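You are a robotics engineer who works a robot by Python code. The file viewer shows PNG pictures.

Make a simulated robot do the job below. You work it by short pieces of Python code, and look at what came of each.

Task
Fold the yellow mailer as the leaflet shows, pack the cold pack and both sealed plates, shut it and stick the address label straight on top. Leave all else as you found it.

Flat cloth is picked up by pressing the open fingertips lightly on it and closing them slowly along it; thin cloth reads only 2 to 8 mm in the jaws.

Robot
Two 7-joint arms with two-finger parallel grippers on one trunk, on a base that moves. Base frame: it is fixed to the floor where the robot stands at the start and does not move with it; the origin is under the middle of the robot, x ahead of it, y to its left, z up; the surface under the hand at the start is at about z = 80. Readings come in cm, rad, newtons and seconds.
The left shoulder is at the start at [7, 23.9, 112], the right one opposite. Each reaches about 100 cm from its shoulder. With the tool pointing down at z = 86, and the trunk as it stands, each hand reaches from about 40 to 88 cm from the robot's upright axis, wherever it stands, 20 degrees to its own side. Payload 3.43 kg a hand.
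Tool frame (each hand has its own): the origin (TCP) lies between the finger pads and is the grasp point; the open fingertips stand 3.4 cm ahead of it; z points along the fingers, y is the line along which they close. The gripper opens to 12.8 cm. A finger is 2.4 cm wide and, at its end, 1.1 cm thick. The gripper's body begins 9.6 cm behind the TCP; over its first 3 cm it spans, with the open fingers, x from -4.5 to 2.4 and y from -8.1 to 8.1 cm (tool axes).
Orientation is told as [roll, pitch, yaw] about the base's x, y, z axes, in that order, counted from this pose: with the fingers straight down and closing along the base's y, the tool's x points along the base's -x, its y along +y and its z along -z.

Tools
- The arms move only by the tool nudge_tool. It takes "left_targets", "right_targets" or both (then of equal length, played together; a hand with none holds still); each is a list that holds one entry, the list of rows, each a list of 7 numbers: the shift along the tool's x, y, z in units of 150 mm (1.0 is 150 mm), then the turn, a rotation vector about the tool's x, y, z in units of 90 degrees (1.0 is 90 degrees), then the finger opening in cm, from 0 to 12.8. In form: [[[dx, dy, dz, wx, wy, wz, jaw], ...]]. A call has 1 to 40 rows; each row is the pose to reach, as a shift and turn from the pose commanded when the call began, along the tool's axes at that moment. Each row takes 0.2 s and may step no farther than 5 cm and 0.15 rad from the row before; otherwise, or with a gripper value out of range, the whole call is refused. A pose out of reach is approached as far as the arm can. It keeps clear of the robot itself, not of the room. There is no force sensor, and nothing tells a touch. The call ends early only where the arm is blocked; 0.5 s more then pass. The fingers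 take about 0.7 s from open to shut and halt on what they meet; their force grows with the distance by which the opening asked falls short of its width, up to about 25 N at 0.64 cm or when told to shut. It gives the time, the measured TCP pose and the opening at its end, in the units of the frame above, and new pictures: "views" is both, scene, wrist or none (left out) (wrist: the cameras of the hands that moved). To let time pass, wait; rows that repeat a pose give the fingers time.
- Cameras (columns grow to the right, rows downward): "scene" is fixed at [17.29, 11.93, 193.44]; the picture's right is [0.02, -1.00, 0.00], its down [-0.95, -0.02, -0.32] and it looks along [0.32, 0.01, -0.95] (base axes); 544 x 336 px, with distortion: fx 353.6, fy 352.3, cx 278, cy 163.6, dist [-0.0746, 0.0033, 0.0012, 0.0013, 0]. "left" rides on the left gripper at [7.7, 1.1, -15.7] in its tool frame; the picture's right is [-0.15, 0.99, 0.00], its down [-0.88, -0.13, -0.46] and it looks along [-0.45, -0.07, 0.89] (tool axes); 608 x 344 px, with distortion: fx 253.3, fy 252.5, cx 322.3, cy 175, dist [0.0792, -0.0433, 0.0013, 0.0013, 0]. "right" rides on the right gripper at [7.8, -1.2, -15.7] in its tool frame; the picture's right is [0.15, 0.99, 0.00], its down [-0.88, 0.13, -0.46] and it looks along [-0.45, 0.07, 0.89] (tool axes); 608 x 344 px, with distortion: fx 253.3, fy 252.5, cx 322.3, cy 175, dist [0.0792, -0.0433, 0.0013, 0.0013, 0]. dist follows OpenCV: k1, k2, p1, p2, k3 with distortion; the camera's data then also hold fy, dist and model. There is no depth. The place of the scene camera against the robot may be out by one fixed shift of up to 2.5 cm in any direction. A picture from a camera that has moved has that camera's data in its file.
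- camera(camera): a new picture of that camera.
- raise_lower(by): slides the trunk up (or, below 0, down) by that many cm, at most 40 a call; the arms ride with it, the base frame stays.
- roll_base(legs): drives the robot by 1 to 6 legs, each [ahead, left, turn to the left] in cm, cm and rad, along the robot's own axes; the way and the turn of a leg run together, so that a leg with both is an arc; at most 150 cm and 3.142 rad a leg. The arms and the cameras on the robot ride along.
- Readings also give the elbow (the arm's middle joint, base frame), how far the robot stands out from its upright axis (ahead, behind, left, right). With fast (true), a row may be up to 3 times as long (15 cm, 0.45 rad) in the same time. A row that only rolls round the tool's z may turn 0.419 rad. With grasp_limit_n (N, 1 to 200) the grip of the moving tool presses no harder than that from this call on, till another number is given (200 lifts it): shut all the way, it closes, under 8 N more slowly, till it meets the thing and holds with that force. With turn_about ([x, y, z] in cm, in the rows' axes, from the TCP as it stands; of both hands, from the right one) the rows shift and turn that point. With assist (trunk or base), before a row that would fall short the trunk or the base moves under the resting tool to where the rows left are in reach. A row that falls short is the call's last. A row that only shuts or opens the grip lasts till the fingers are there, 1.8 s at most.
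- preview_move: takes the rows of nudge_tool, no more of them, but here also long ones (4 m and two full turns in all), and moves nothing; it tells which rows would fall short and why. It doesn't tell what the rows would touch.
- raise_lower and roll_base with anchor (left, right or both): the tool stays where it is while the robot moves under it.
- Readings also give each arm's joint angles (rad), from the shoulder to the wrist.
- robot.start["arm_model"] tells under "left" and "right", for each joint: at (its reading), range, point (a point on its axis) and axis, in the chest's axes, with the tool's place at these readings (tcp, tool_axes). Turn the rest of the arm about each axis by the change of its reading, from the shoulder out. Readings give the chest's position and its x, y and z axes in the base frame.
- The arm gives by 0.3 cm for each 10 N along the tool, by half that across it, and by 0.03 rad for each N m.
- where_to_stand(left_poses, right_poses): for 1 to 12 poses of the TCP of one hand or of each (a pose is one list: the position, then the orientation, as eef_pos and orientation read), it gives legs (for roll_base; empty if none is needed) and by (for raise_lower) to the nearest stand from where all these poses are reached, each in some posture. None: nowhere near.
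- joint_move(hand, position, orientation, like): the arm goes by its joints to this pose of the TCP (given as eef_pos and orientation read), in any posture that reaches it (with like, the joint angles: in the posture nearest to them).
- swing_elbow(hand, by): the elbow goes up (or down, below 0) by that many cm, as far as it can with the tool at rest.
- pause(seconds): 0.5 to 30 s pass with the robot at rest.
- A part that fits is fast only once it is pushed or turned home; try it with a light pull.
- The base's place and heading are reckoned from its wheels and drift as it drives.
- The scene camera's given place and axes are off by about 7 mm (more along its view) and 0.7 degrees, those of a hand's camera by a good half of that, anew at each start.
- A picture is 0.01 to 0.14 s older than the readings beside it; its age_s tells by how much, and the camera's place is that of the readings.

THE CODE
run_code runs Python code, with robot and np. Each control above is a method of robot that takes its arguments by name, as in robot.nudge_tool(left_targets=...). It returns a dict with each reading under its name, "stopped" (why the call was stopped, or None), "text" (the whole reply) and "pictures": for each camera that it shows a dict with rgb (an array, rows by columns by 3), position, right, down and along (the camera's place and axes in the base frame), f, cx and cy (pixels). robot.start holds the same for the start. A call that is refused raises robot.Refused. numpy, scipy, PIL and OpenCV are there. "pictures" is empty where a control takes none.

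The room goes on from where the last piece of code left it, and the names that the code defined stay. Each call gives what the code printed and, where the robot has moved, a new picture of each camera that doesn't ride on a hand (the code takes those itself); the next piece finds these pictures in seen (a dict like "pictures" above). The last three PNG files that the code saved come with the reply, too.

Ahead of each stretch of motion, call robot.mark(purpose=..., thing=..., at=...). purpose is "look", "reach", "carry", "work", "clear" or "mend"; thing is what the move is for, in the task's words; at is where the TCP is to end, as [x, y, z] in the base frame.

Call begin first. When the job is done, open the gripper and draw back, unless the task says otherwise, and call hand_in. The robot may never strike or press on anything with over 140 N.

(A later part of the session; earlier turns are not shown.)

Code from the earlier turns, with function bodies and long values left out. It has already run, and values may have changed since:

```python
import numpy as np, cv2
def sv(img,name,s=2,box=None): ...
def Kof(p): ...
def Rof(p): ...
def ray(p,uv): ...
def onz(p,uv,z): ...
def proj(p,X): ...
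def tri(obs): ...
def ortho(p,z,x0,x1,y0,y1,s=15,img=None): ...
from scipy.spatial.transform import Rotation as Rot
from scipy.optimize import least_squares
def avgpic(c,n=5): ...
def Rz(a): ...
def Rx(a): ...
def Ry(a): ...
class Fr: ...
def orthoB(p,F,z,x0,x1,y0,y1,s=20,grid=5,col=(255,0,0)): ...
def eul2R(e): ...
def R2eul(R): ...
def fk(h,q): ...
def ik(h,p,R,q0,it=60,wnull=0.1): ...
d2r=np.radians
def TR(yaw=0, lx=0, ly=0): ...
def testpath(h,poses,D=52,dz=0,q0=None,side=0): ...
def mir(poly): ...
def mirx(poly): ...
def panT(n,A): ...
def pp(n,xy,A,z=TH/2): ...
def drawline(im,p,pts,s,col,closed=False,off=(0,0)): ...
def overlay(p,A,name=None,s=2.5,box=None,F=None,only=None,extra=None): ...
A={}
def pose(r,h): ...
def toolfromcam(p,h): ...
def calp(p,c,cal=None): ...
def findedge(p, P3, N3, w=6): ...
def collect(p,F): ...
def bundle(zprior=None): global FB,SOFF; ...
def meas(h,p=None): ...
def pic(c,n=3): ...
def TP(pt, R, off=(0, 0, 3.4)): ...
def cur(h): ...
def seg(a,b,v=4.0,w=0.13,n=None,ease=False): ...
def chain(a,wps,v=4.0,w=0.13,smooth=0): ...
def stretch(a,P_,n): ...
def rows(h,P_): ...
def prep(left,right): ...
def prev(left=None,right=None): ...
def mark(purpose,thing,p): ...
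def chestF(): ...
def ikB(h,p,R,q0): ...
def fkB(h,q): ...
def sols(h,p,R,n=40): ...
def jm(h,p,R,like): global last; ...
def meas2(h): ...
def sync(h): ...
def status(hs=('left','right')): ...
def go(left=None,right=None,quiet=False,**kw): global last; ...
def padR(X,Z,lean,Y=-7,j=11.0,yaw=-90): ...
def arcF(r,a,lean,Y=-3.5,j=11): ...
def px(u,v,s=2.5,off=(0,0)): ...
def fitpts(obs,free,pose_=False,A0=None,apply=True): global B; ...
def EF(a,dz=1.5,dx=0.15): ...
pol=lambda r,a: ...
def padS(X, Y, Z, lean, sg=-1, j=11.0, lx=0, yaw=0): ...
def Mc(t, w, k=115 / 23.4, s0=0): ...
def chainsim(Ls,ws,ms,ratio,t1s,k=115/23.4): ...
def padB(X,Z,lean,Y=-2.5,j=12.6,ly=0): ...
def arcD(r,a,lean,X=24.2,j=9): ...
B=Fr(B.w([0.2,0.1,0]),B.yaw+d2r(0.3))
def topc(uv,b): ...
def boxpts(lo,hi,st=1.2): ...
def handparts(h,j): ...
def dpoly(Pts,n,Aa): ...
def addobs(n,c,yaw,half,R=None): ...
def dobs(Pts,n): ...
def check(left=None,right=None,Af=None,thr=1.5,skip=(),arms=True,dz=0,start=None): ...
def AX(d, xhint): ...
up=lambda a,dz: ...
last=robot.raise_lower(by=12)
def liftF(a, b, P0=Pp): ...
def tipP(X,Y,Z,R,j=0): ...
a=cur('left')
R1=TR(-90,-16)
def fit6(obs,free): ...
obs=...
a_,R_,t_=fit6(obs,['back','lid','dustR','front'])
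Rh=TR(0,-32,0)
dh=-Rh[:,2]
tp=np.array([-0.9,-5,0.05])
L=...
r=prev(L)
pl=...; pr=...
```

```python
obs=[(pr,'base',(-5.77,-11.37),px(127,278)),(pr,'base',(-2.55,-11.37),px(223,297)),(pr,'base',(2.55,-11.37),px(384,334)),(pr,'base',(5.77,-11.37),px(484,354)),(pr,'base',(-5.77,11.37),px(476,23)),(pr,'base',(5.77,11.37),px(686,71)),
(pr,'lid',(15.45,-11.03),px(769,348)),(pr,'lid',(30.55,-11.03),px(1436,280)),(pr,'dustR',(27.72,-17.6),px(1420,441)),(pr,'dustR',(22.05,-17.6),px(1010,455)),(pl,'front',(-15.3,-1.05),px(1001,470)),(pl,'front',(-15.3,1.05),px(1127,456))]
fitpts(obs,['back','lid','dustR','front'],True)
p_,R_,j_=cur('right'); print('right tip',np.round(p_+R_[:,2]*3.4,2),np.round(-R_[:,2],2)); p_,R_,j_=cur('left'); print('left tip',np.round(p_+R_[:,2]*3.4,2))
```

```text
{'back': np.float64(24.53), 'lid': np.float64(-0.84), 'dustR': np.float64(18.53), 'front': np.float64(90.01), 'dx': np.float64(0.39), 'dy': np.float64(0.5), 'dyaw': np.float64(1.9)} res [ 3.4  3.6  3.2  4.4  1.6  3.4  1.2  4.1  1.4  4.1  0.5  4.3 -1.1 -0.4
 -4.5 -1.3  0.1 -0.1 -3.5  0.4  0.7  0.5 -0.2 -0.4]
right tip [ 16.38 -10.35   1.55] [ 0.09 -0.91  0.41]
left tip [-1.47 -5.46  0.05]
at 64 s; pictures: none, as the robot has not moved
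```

```python
Ri=cur('right')[1]
def backP(th,r_,c,Y,R=None):
    t=np.array([np.cos(d2r(th)),np.sin(d2r(th))]); n=np.array([t[1],-t[0]]); q=np.array([7.81,0.14])+r_*t+c*n
    return tipP(q[0],Y,q[1],Ri if R is None else R)
SCH=[(29,8.4,2.2,-10.3),(37,8.4,2.1,-10.2),(47,8.4,2.0,-10.0),(57,8.3,1.8,-9.7),(67,8.1,1.65,-9.3),(77,7.7,1.45,-8.8),(87,7.2,1.3,-8.4),(97,6.7,1.35,-8.2),(106,6.3,1.45,-8.2),(114,6.1,1.55,-8.2),(121,6.0,1.6,-8.2)]
Rt=[backP(*s) for s in SCH]
check(right=Rt,Af=lambda i:{'back':SCH[i][0],'lid':0,'dustR':12},thr=2.5)
r=prev(right=Rt)
mark('work','fold the back wall of the yellow mailer',Rt[-1][0])
go(right=Rt)
pr=pic('right');pl=pic('left'); A.update(back=121,lid=0,dustR=12)
overlay(pr,A,'r.png',2.5); overlay(pic('scene'),A,'s.png',5,(150,110,400,290))
```

```text
11 rows: right/f-/table 1.3@0; right/f-/back -0.1@7; right/f-/lid -0.1@7; right/f-/bearR -0.1@7; right/f-/dustR -0.1@3; right/f+/table 1.3@0; right/f+/back 1.0@10; right/f+/lid 0.7@0; right/f+/bearR 1.5@6; right/f+/dustR 0.1@0; right/body/dustR 2.0@7; left/arm/tuck -3.6@10; left/f-/table -0.5@0; left/f-/base -0.1@0; left/f-/front 0.1@0; left/f+/table -0.5@0; left/f+/base -0.1@0; left/f+/front 0.1@0; hands 7.5@10
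right q end [ 0.9   0.77 -1.23  1.55 -0.87  1.   -1.48] min [ 0.9   0.54 -1.23  0.99 -0.87  1.   -1.7 ] max [ 0.98  0.77 -1.21  1.55 -0.82  1.26 -1.48]
left q end [ 1.29  0.07 -1.95  2.08  0.66 -1.69  2.16] min [ 1.29  0.06 -1.96  2.08  0.66 -1.69  2.16] max [ 1.3   0.07 -1.95  2.08  0.67 -1.68  2.18]
11 rows; every row is in reach
left tcp [-3.52 -4.9   3.77] cam-cmd [-0.25  0.49  0.83] eef-cmd [-0.29  0.4   0.96] rot [0.019 0.001 0.003] jaw 0.0 q [ 1.43  0.01 -2.05  2.11  0.76 -1.62  2.3 ]
right tcp [  7.17 -12.12   7.63] cam-cmd [ 0.77 -0.84  0.13] eef-cmd [ 0.85 -0.65  0.09] rot [ 0.004 -0.02  -0.019] jaw 0.0 q [ 0.89  0.78 -1.22  1.55 -0.87  0.98 -1.5 ]
at 66 s; pictures: scene, r.png, s.png
```

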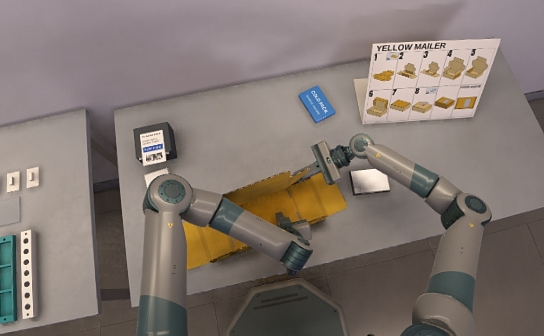

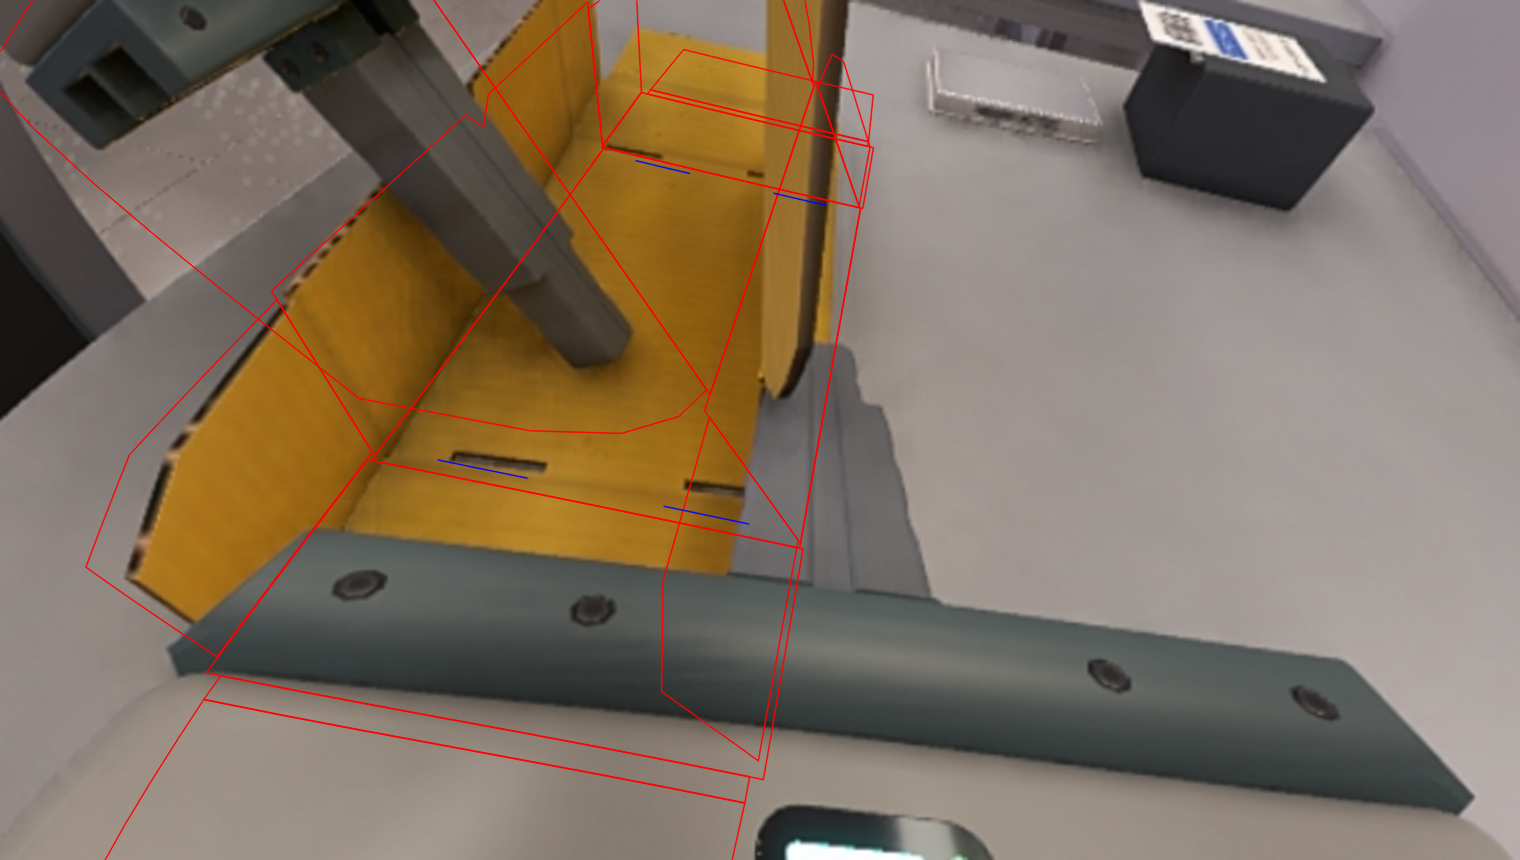

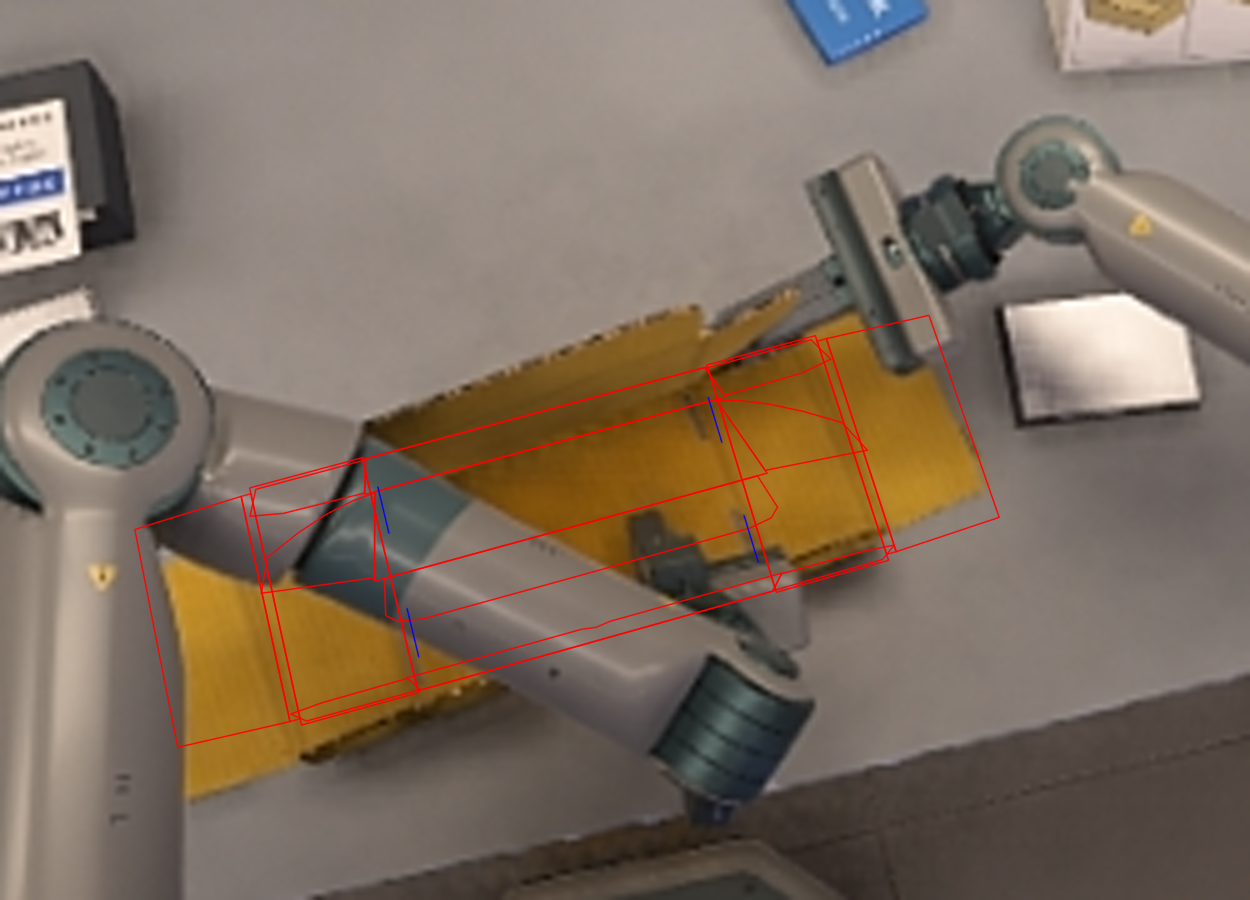

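```python
ps=pic('scene',5)
print(B.b(last['left_elbow']),B.b(last['right_elbow']))
sv(pr['rgb'],'r.png',6,(230,0,420,240)); sv(ps['rgb'],'s.png',10,(205,150,335,250)); sv(pl['rgb'],'l.png',2.5)
```

```text
[ 1.89198368 21.3651358  35.92      ] [-19.52510645 -50.74919531  23.97      ]
at 66 s; pictures: r.png, s.png, l.png
```

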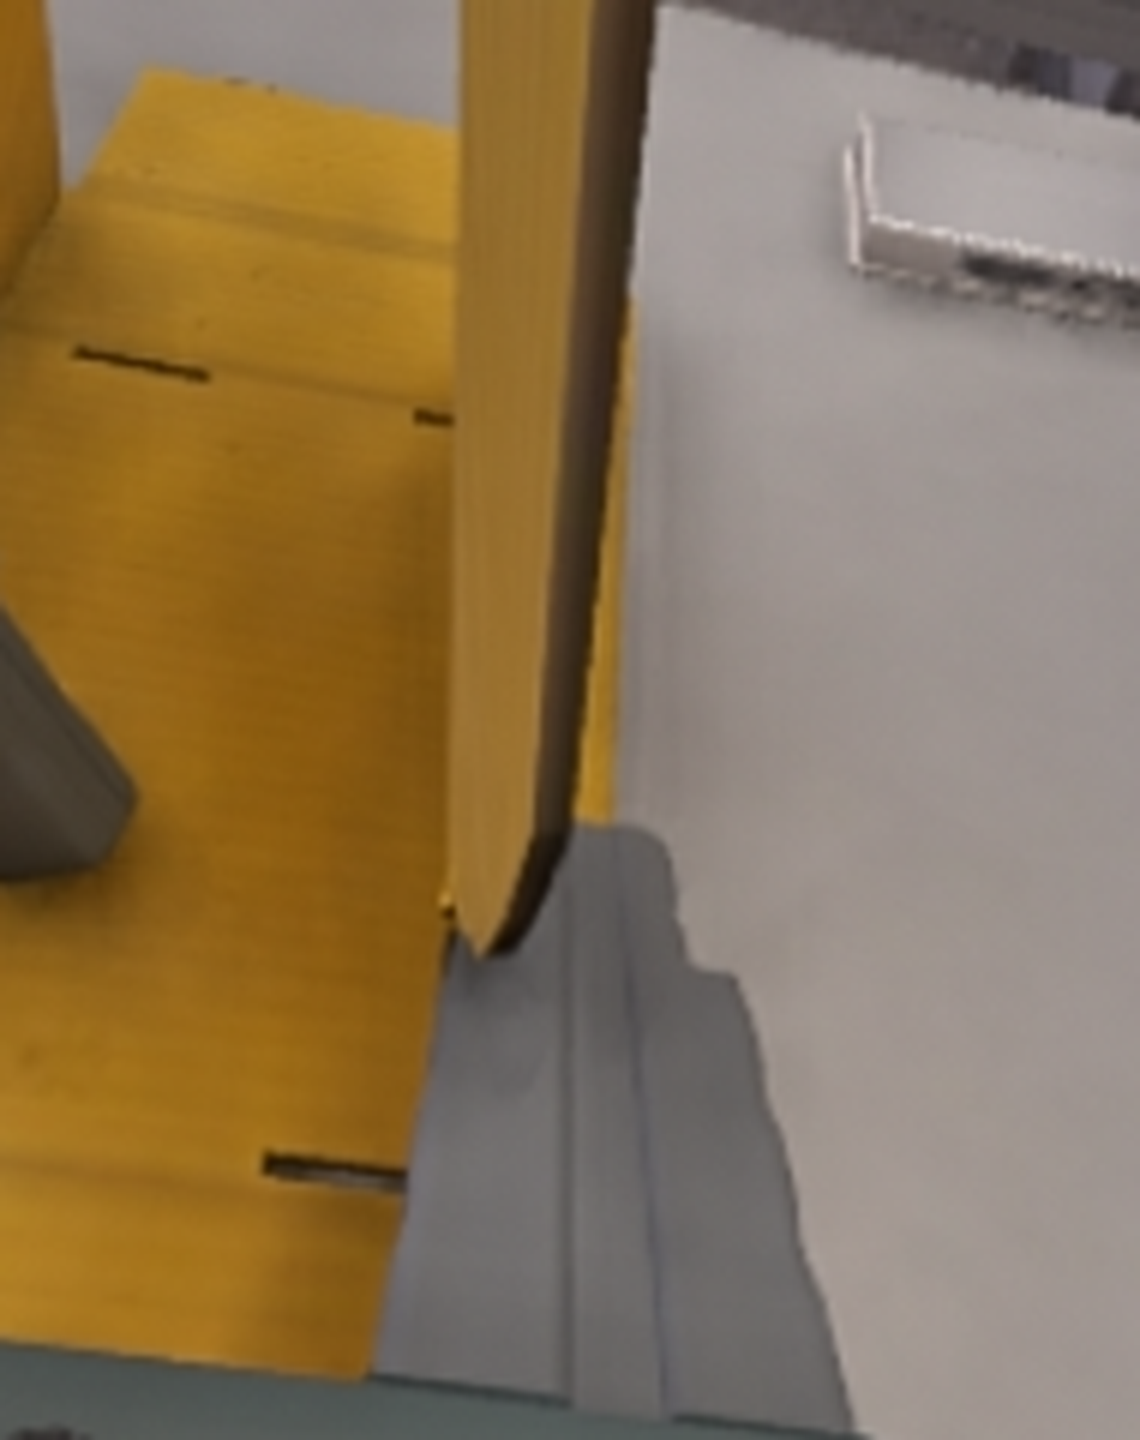

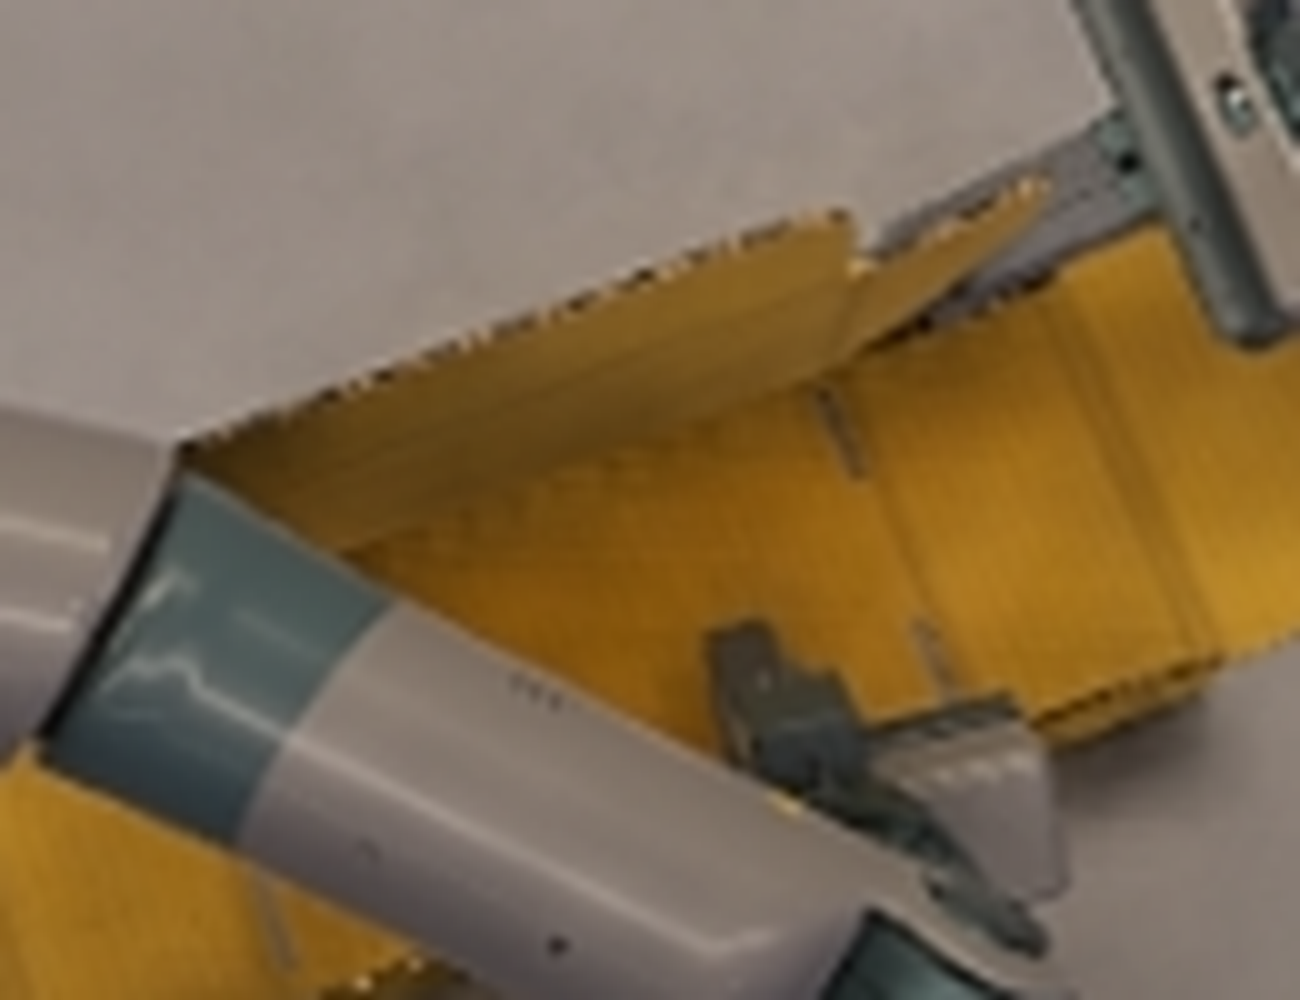

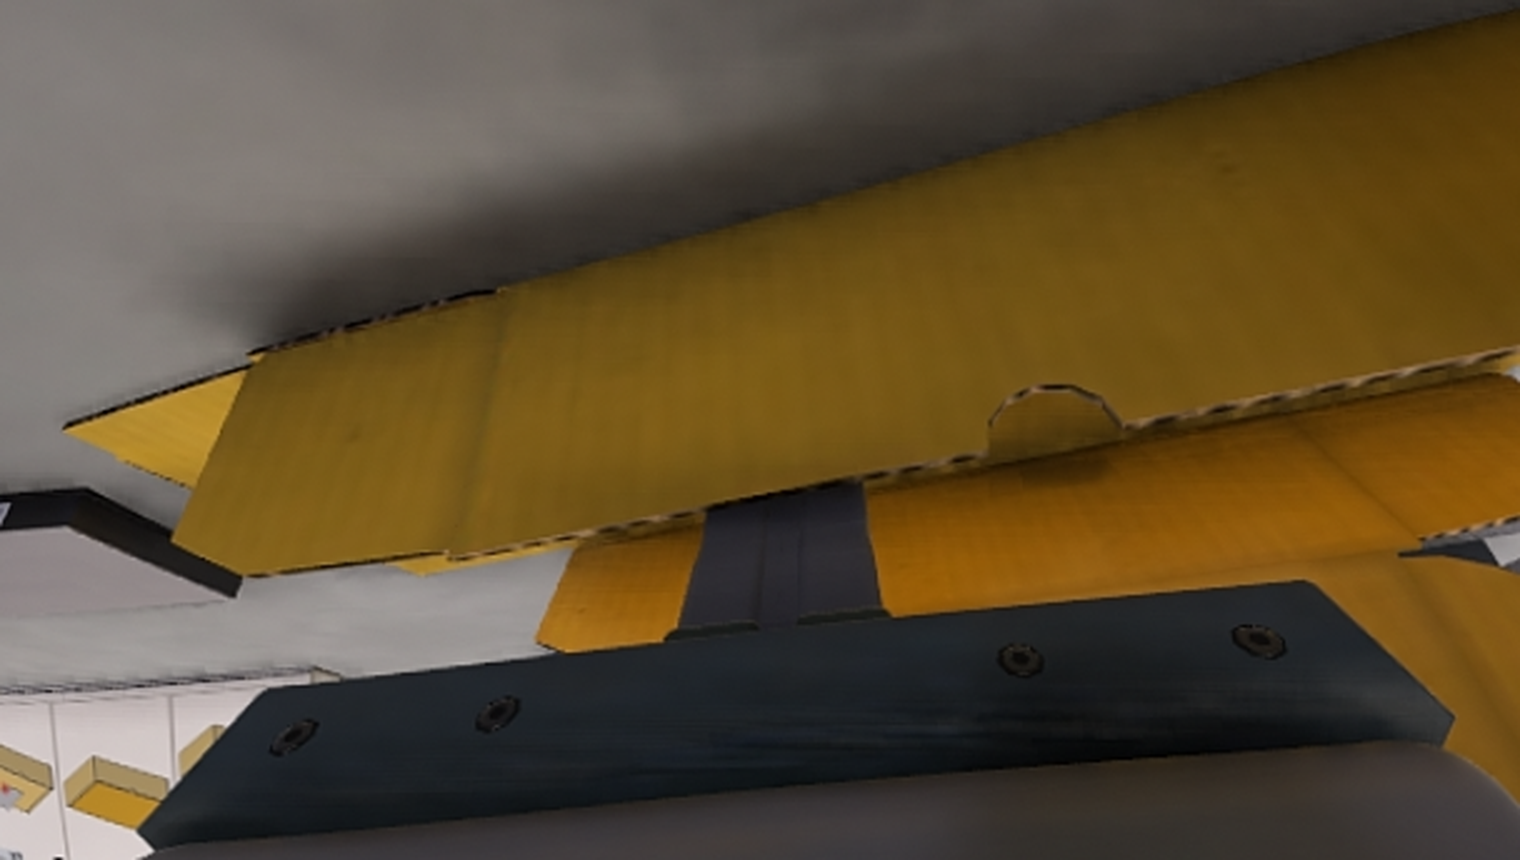

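```python
o=(230,0); so=(205,150)
obs=[(pr,'base',(-5.77,-11.3),px(452,460)),(pr,'base',(-2.55,-11.3),px(545,470)),(pr,'base',(2.55,-11.3),px(685,488)),(pr,'base',(-5.77,11.5),px(75,352,6,o)),(pr,'base',(-2.55,11.5),px(208,375,6,o)),(pr,'innerL',(-7.23,27.5),px(148,68,6,o)),
(pr,'fearR',(-13.45,-19.12),px(131,576)),(pr,'fearR',(-14.67,-16.89),px(172,458)),(pr,'back',(15.27,-11.68),px(446,905,6,o)),
(pl,'innerR',(-7.23,-27.5),px(64,429)),(pl,'front',(-15.3,-1.05),px(988,453)),(pl,'front',(-15.3,1.05),px(1125,428)),(pl,'bearR',(13.45,-19.12),px(537,641)),(pl,'back',(15.27,11.68),px(1421,548)),
(ps,'lid',(30.55,-11.03),px(862,262,10,so)),(ps,'dustR',(27.72,-17.6),px(1045,182,10,so)),(ps,'tuck',(37.58,-8.8),px(828,212,10,so))]
fitpts(obs,['back','lid','tuck','dustR','front','bearR'],True)
overlay(pr,A,'r.png',2.5); overlay(ps,A,'s.png',5,(150,110,400,290)); overlay(pl,A,'l.png',2.5)
x,R,pts=fkB('left',last['left_joint angles']); print(np.round(pts,1))
fa=pts[3]+(pts[5]-pts[3])*np.linspace(0,1,11)[:,None]; print(np.round(dpoly(fa,'tuck',A),1))
x,R=meas2('right'); print('tip',np.round(B.b(x+R[:,2]*3.4),2),np.round(-B.R.T@R[:,2],2))
```

```text
{'back': np.float64(112.69), 'lid': np.float64(-17.74), 'tuck': np.float64(-2.43), 'dustR': np.float64(-7.98), 'front': np.float64(89.04), 'bearR': np.float64(1.15), 'dx': np.float64(-0.65), 'dy': np.float64(0.73), 'dyaw': np.float64(5.75)} res [ 1.2 -1.1  0.6 -0.7 -0.4 -1.1  0.2  1.7  0.2  2.   0.6  4.1  3.4  0.4
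 -0.   1.8  0.9  0.8 -3.  -0.9  0.7 -2.2 -1.2 -2.6 -1.1  0.9  0.4 -1.
  0.3  0.   1.4 -0.8 -2.8  1.2]
[[-38.   21.9  43.7]
 [-36.6  29.4  43.8]
 [-24.1  27.3  41.9]
 [  4.5  19.6  36.1]
 [ -0.5  10.7  31.5]
 [-16.2  -4.3  24. ]
 [-13.2  -4.6  19.4]]
[12.2  9.6  7.5  6.7  7.4  9.  11.1 13.2 15.3 17.4 19.5]
tip [  6.62 -10.41   6.23] [-0.03 -0.91  0.41]
at 66 s; pictures: r.png, s.png, l.png
```

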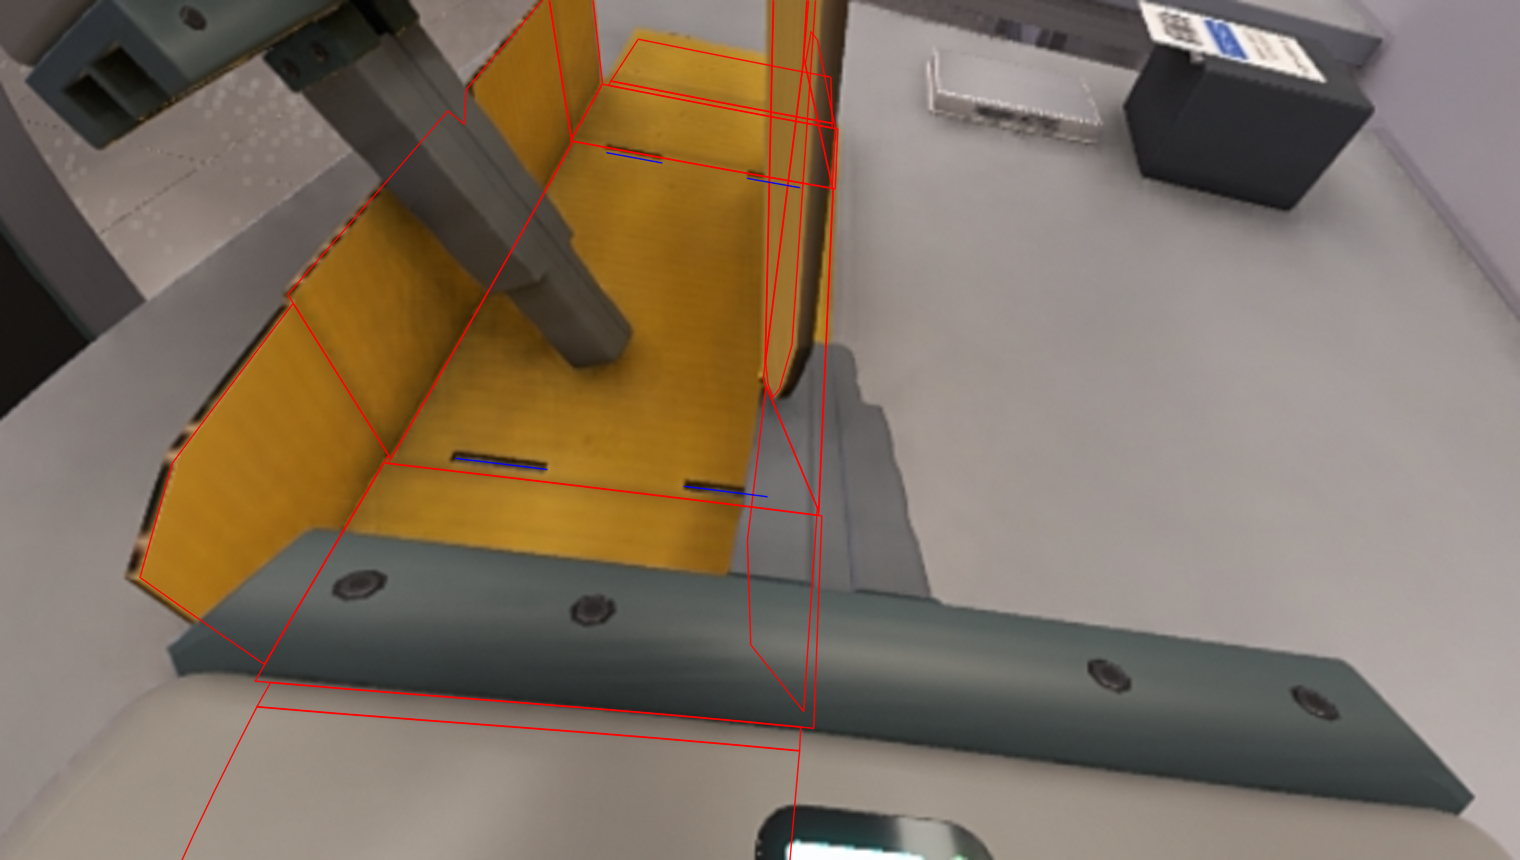

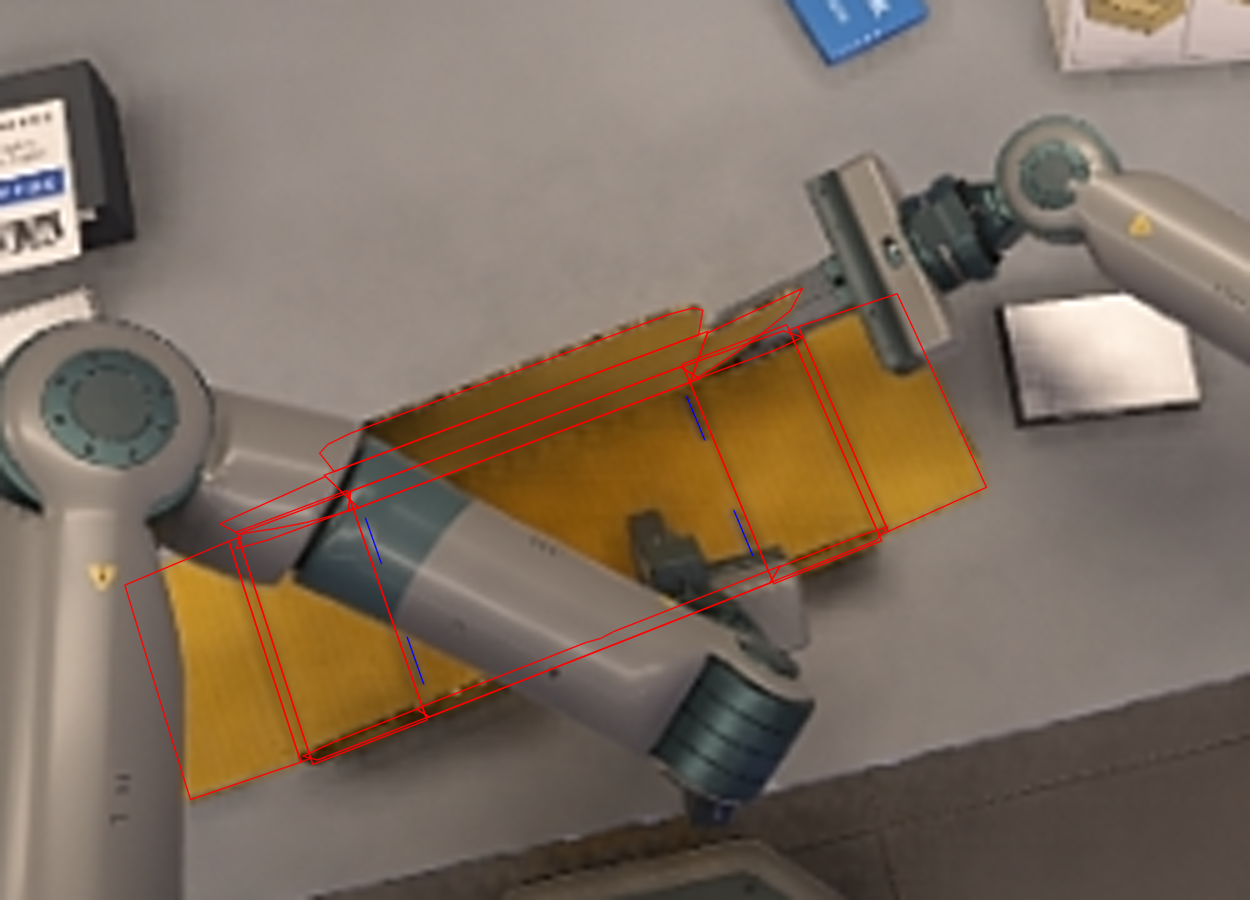

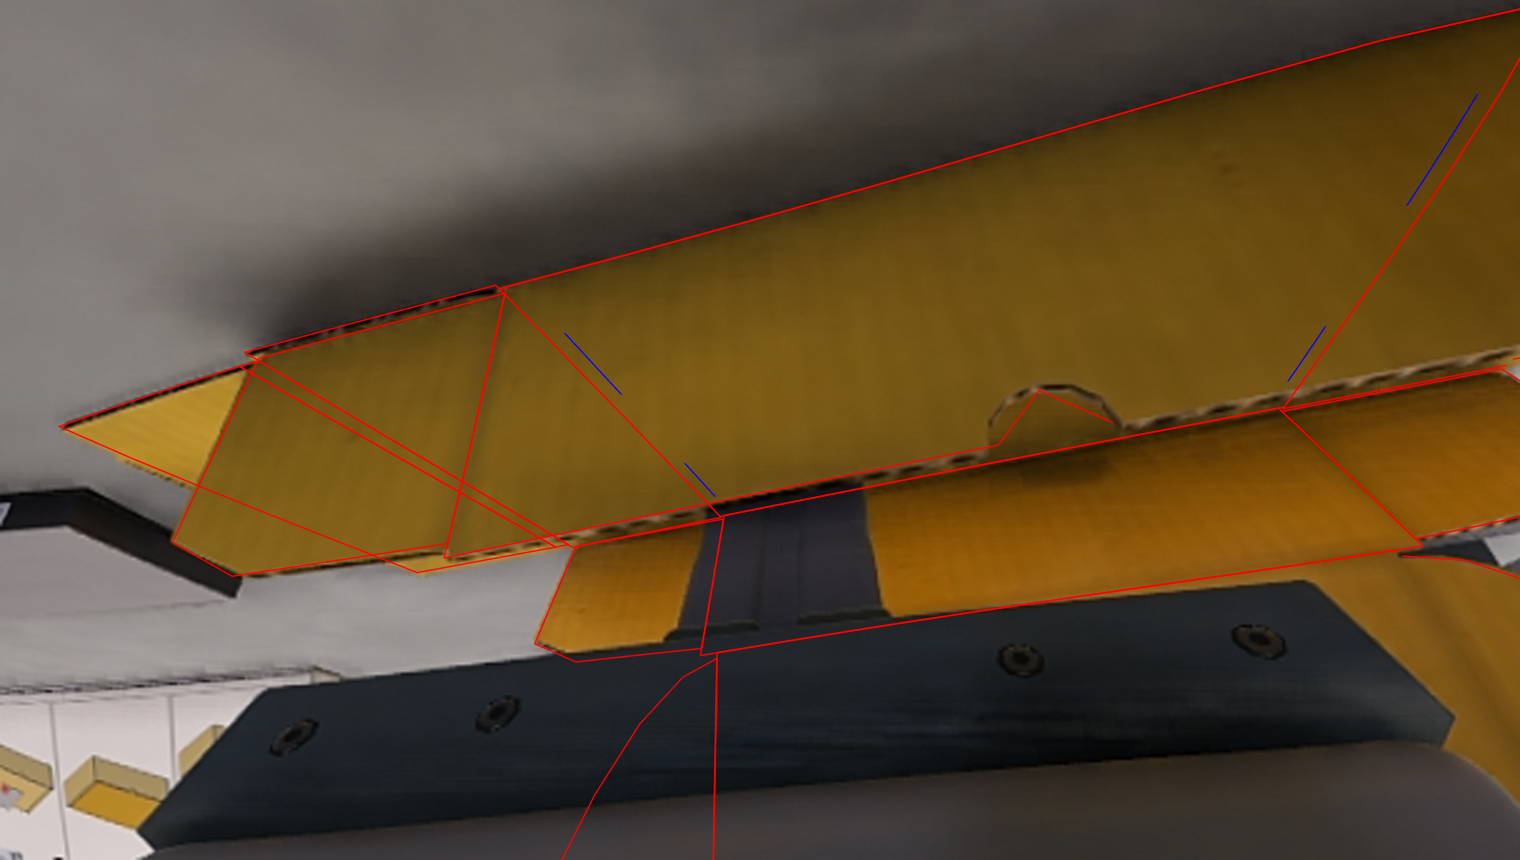

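```python
def selfmotion(h,q,dzs):
    q=np.array(q,float); x0,Rr0,pts0,_=fk(h,q); out=[]
    for dz in dzs:
        for k in range(200):
            x,Rc,pts,axs=fk(h,q); err=pts0[3][2]+dz-pts[3][2]
            e=np.r_[(x0-x)/30,Rot.from_matrix(Rr0@Rc.T).as_rotvec(),np.clip(err,-1,1)/30]
            Je=np.r_[np.cross(axs[:3],pts[3]-pts[:3])[:,2],np.zeros(4)]/30
            J=np.r_[np.cross(axs,x-pts).T/30,axs.T,Je[None]]
            q=q+np.linalg.solve(J.T@J+1e-5*np.eye(7),J.T@e)
            if np.abs(e).max()<1e-4: break
        out.append(q.copy())
    return out
pl_,Rl_,_=cur('left'); hp=np.concatenate(list(handparts('left',0).values()))@Rl_.T+pl_+[-0.25,0.4,0.85]
for dz,q in zip((0,6,12,16,20),selfmotion('left',last['left_joint angles'],(0,6,12,16,20))):
    x,R,pts=fkB('left',q); fa=np.r_[pts[4]+(pts[5]-pts[4])*np.linspace(0,1,9)[:,None],pts[3:4]]
    print(dz,np.round(q,2),np.round(pts[3]),[ (t1,t2,round(min(dpoly(fa,n,dict(A,back=t1,lid=t2)).min() for n in ('tuck','lid','dustL')),1)) for t1,t2 in ((112,-17),(120,-10),(128,-10),(135,-15),(140,-20))])
print([(t1,t2,round(min(dpoly(hp,n,dict(A,back=t1,lid=t2)).min() for n in ('tuck','lid','back')),1)) for t1,t2 in ((120,-10),(128,-10),(135,-10),(135,-15),(140,-20))])
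```

```text
0 [ 1.43  0.01 -2.05  2.11  0.76 -1.62  2.3 ] [ 4. 20. 36.] [(112, -17, np.float64(4.7)), (120, -10, np.float64(2.1)), (128, -10, np.float64(2.2)), (135, -15, np.float64(2.6)), (140, -20, np.float64(2.7))]
6 [ 1.58 -0.09 -2.2   2.11  0.84 -1.47  2.45] [ 4. 16. 42.] [(112, -17, np.float64(7.5)), (120, -10, np.float64(4.8)), (128, -10, np.float64(4.1)), (135, -15, np.float64(3.9)), (140, -20, np.float64(4.2))]
12 [ 1.73 -0.21 -2.34  2.11  0.89 -1.28  2.62] [ 2. 11. 48.] [(112, -17, np.float64(11.1)), (120, -10, np.float64(7.2)), (128, -10, np.float64(5.6)), (135, -15, np.float64(5.2)), (140, -20, np.float64(5.2))]
16 [ 1.85 -0.33 -2.45  2.11  0.91 -1.12  2.75] [-1.  7. 52.] [(112, -17, np.float64(13.6)), (120, -10, np.float64(8.9)), (128, -10, np.float64(6.7)), (135, -15, np.float64(6.0)), (140, -20, np.float64(6.0))]
20 [ 2.   -0.52 -2.58  2.11  0.9  -0.9   2.96] [-7.  1. 56.] [(112, -17, np.float64(16.5)), (120, -10, np.float64(10.8)), (128, -10, np.float64(7.9)), (135, -15, np.float64(6.9)), (140, -20, np.float64(6.7))]
[(120, -10, np.float64(4.6)), (128, -10, np.float64(2.2)), (135, -10, np.float64(-0.1)), (135, -15, np.float64(0.9)), (140, -20, np.float64(0.3))]
at 66 s; pictures: none, as the robot has not moved
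```

```python
mark('mend','room for the lid of the yellow mailer',cur('left')[0])
last=robot.swing_elbow(hand='left',by=13); print(last['stopped'],np.round(B.b(last['left_elbow'])),last['text'][-200:]); status()
ps=pic('scene'); pr=pic('right'); overlay(ps,A,'s.png',5,(150,110,400,290)); overlay(pr,A,'r.png',2.5)
```

```text
None [ 2. 11. 49.] , y, heading: [-9.05, 6.55, 0.238]
stands out: [65.3, 29.9, 31.0, 60.3]
chest position: [-8.95, 6.71, 123.49]
chest axes: [[0.9718, 0.2357, -0.0019], [-0.2357, 0.9718, 0.0014], [0.0022, -0.0009, 1.0]]
left tcp [-3.44 -5.54  3.76] cam-cmd [-0.22  0.3   0.83] eef-cmd [-0.24  0.4   0.95] rot [ 0.017 -0.004  0.002] jaw 0.0 q [ 1.75 -0.24 -2.36  2.11  0.89 -1.25  2.64]
right tcp [  5.89 -12.82   7.86] cam-cmd [ 0.08 -0.15  0.36] eef-cmd [ 0.27 -0.2   0.17] rot [ 0.007 -0.003 -0.001] jaw 0.0 q [ 0.9   0.78 -1.23  1.55 -0.86  0.99 -1.49]
at 68 s; pictures: scene, s.png, r.png
```

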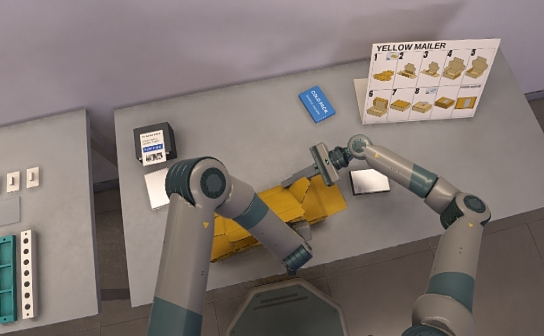

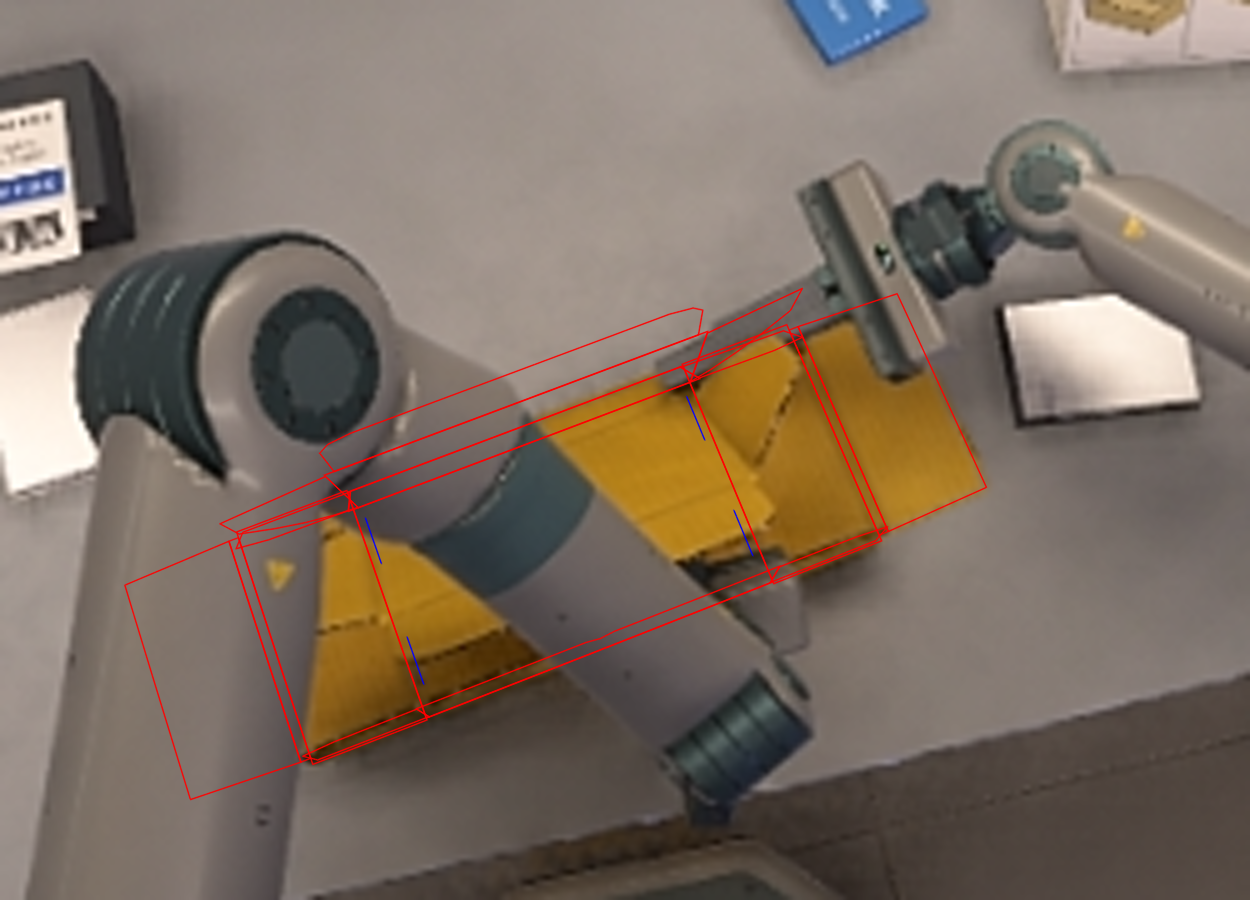

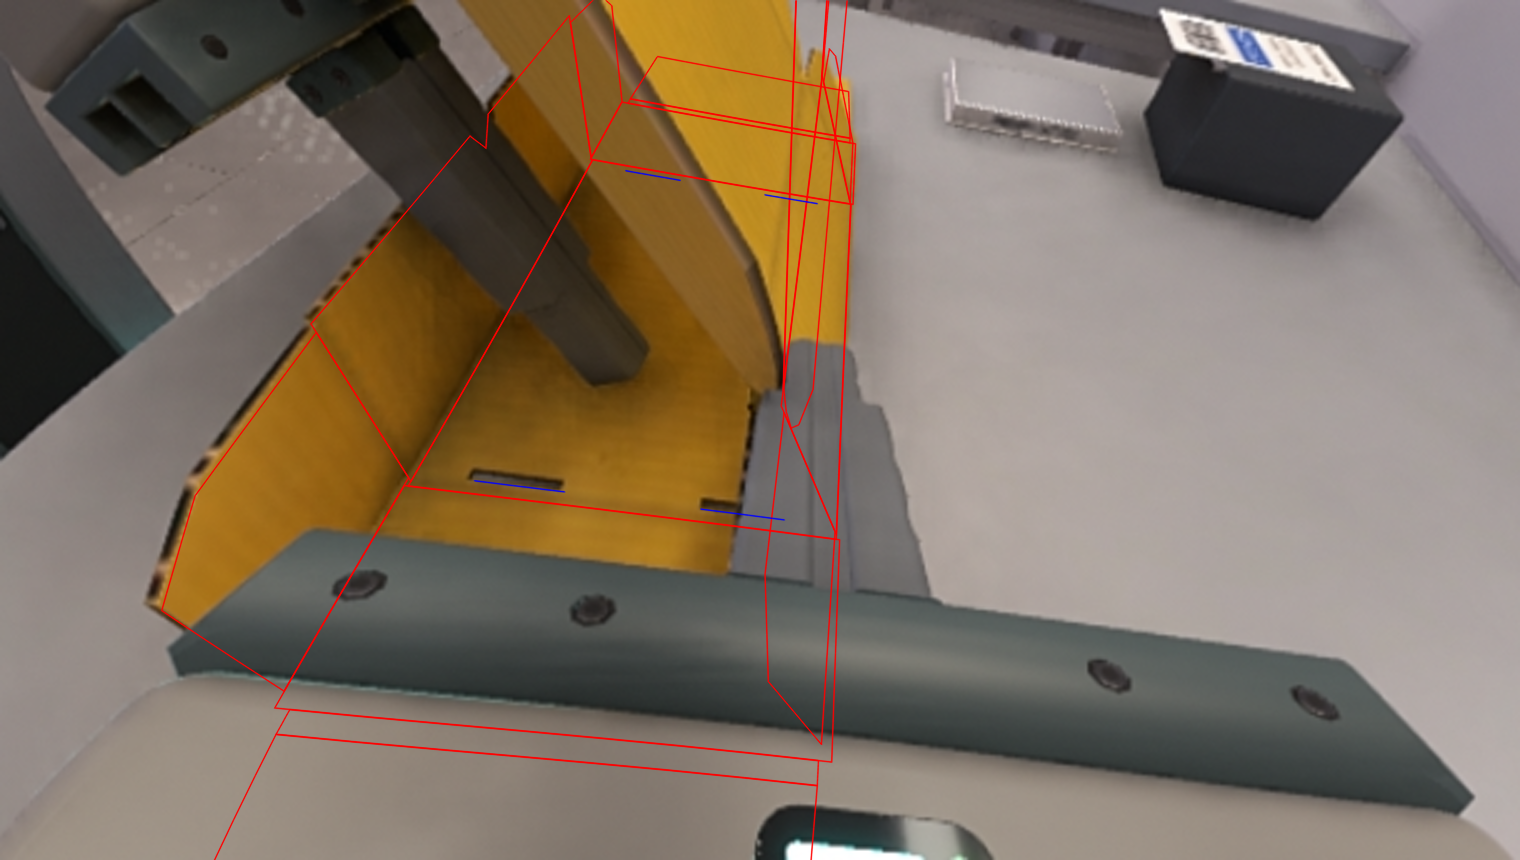

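```python
obs=[(pr,'base',(-5.77,-11.3),px(471,476)),(pr,'base',(-2.55,-11.3),px(563,487)),(pr,'back',(15.27,-11.68),px(750,404)),(pr,'back',(15.27,11.68),px(800,80)),(pr,'dustR',(22.05,-17.6),px(751,264)),
(ps,'lid',(30.55,-11.03),px(760,470,5,(150,110))),(ps,'dustR',(27.72,-17.6),px(798,374,5,(150,110))),(ps,'tuck',(37.58,8.8),px(418,662,5,(150,110)))]
A.update(back=120,lid=-3,dustR=5)
fitpts(obs,['back','lid','dustR'],False)
overlay(ps,A,'s.png',5,(150,110,400,290)); overlay(pr,A,'r.png',2.5)
x,R=meas2('right'); print('tip',np.round(B.b(x+R[:,2]*3.4),2))
```

```text
{'back': np.float64(120.46), 'lid': np.float64(3.86), 'dustR': np.float64(-44.44)} res [ 1.2  1.4  0.4  1.5 -0.2  2.8  1.4  0.7  0.5  0.6  0.3  1.9  0.8 -2.7
  2.7  0.5]
tip [ 5.97 -9.72  6.42]
at 68 s; pictures: s.png, r.png
```

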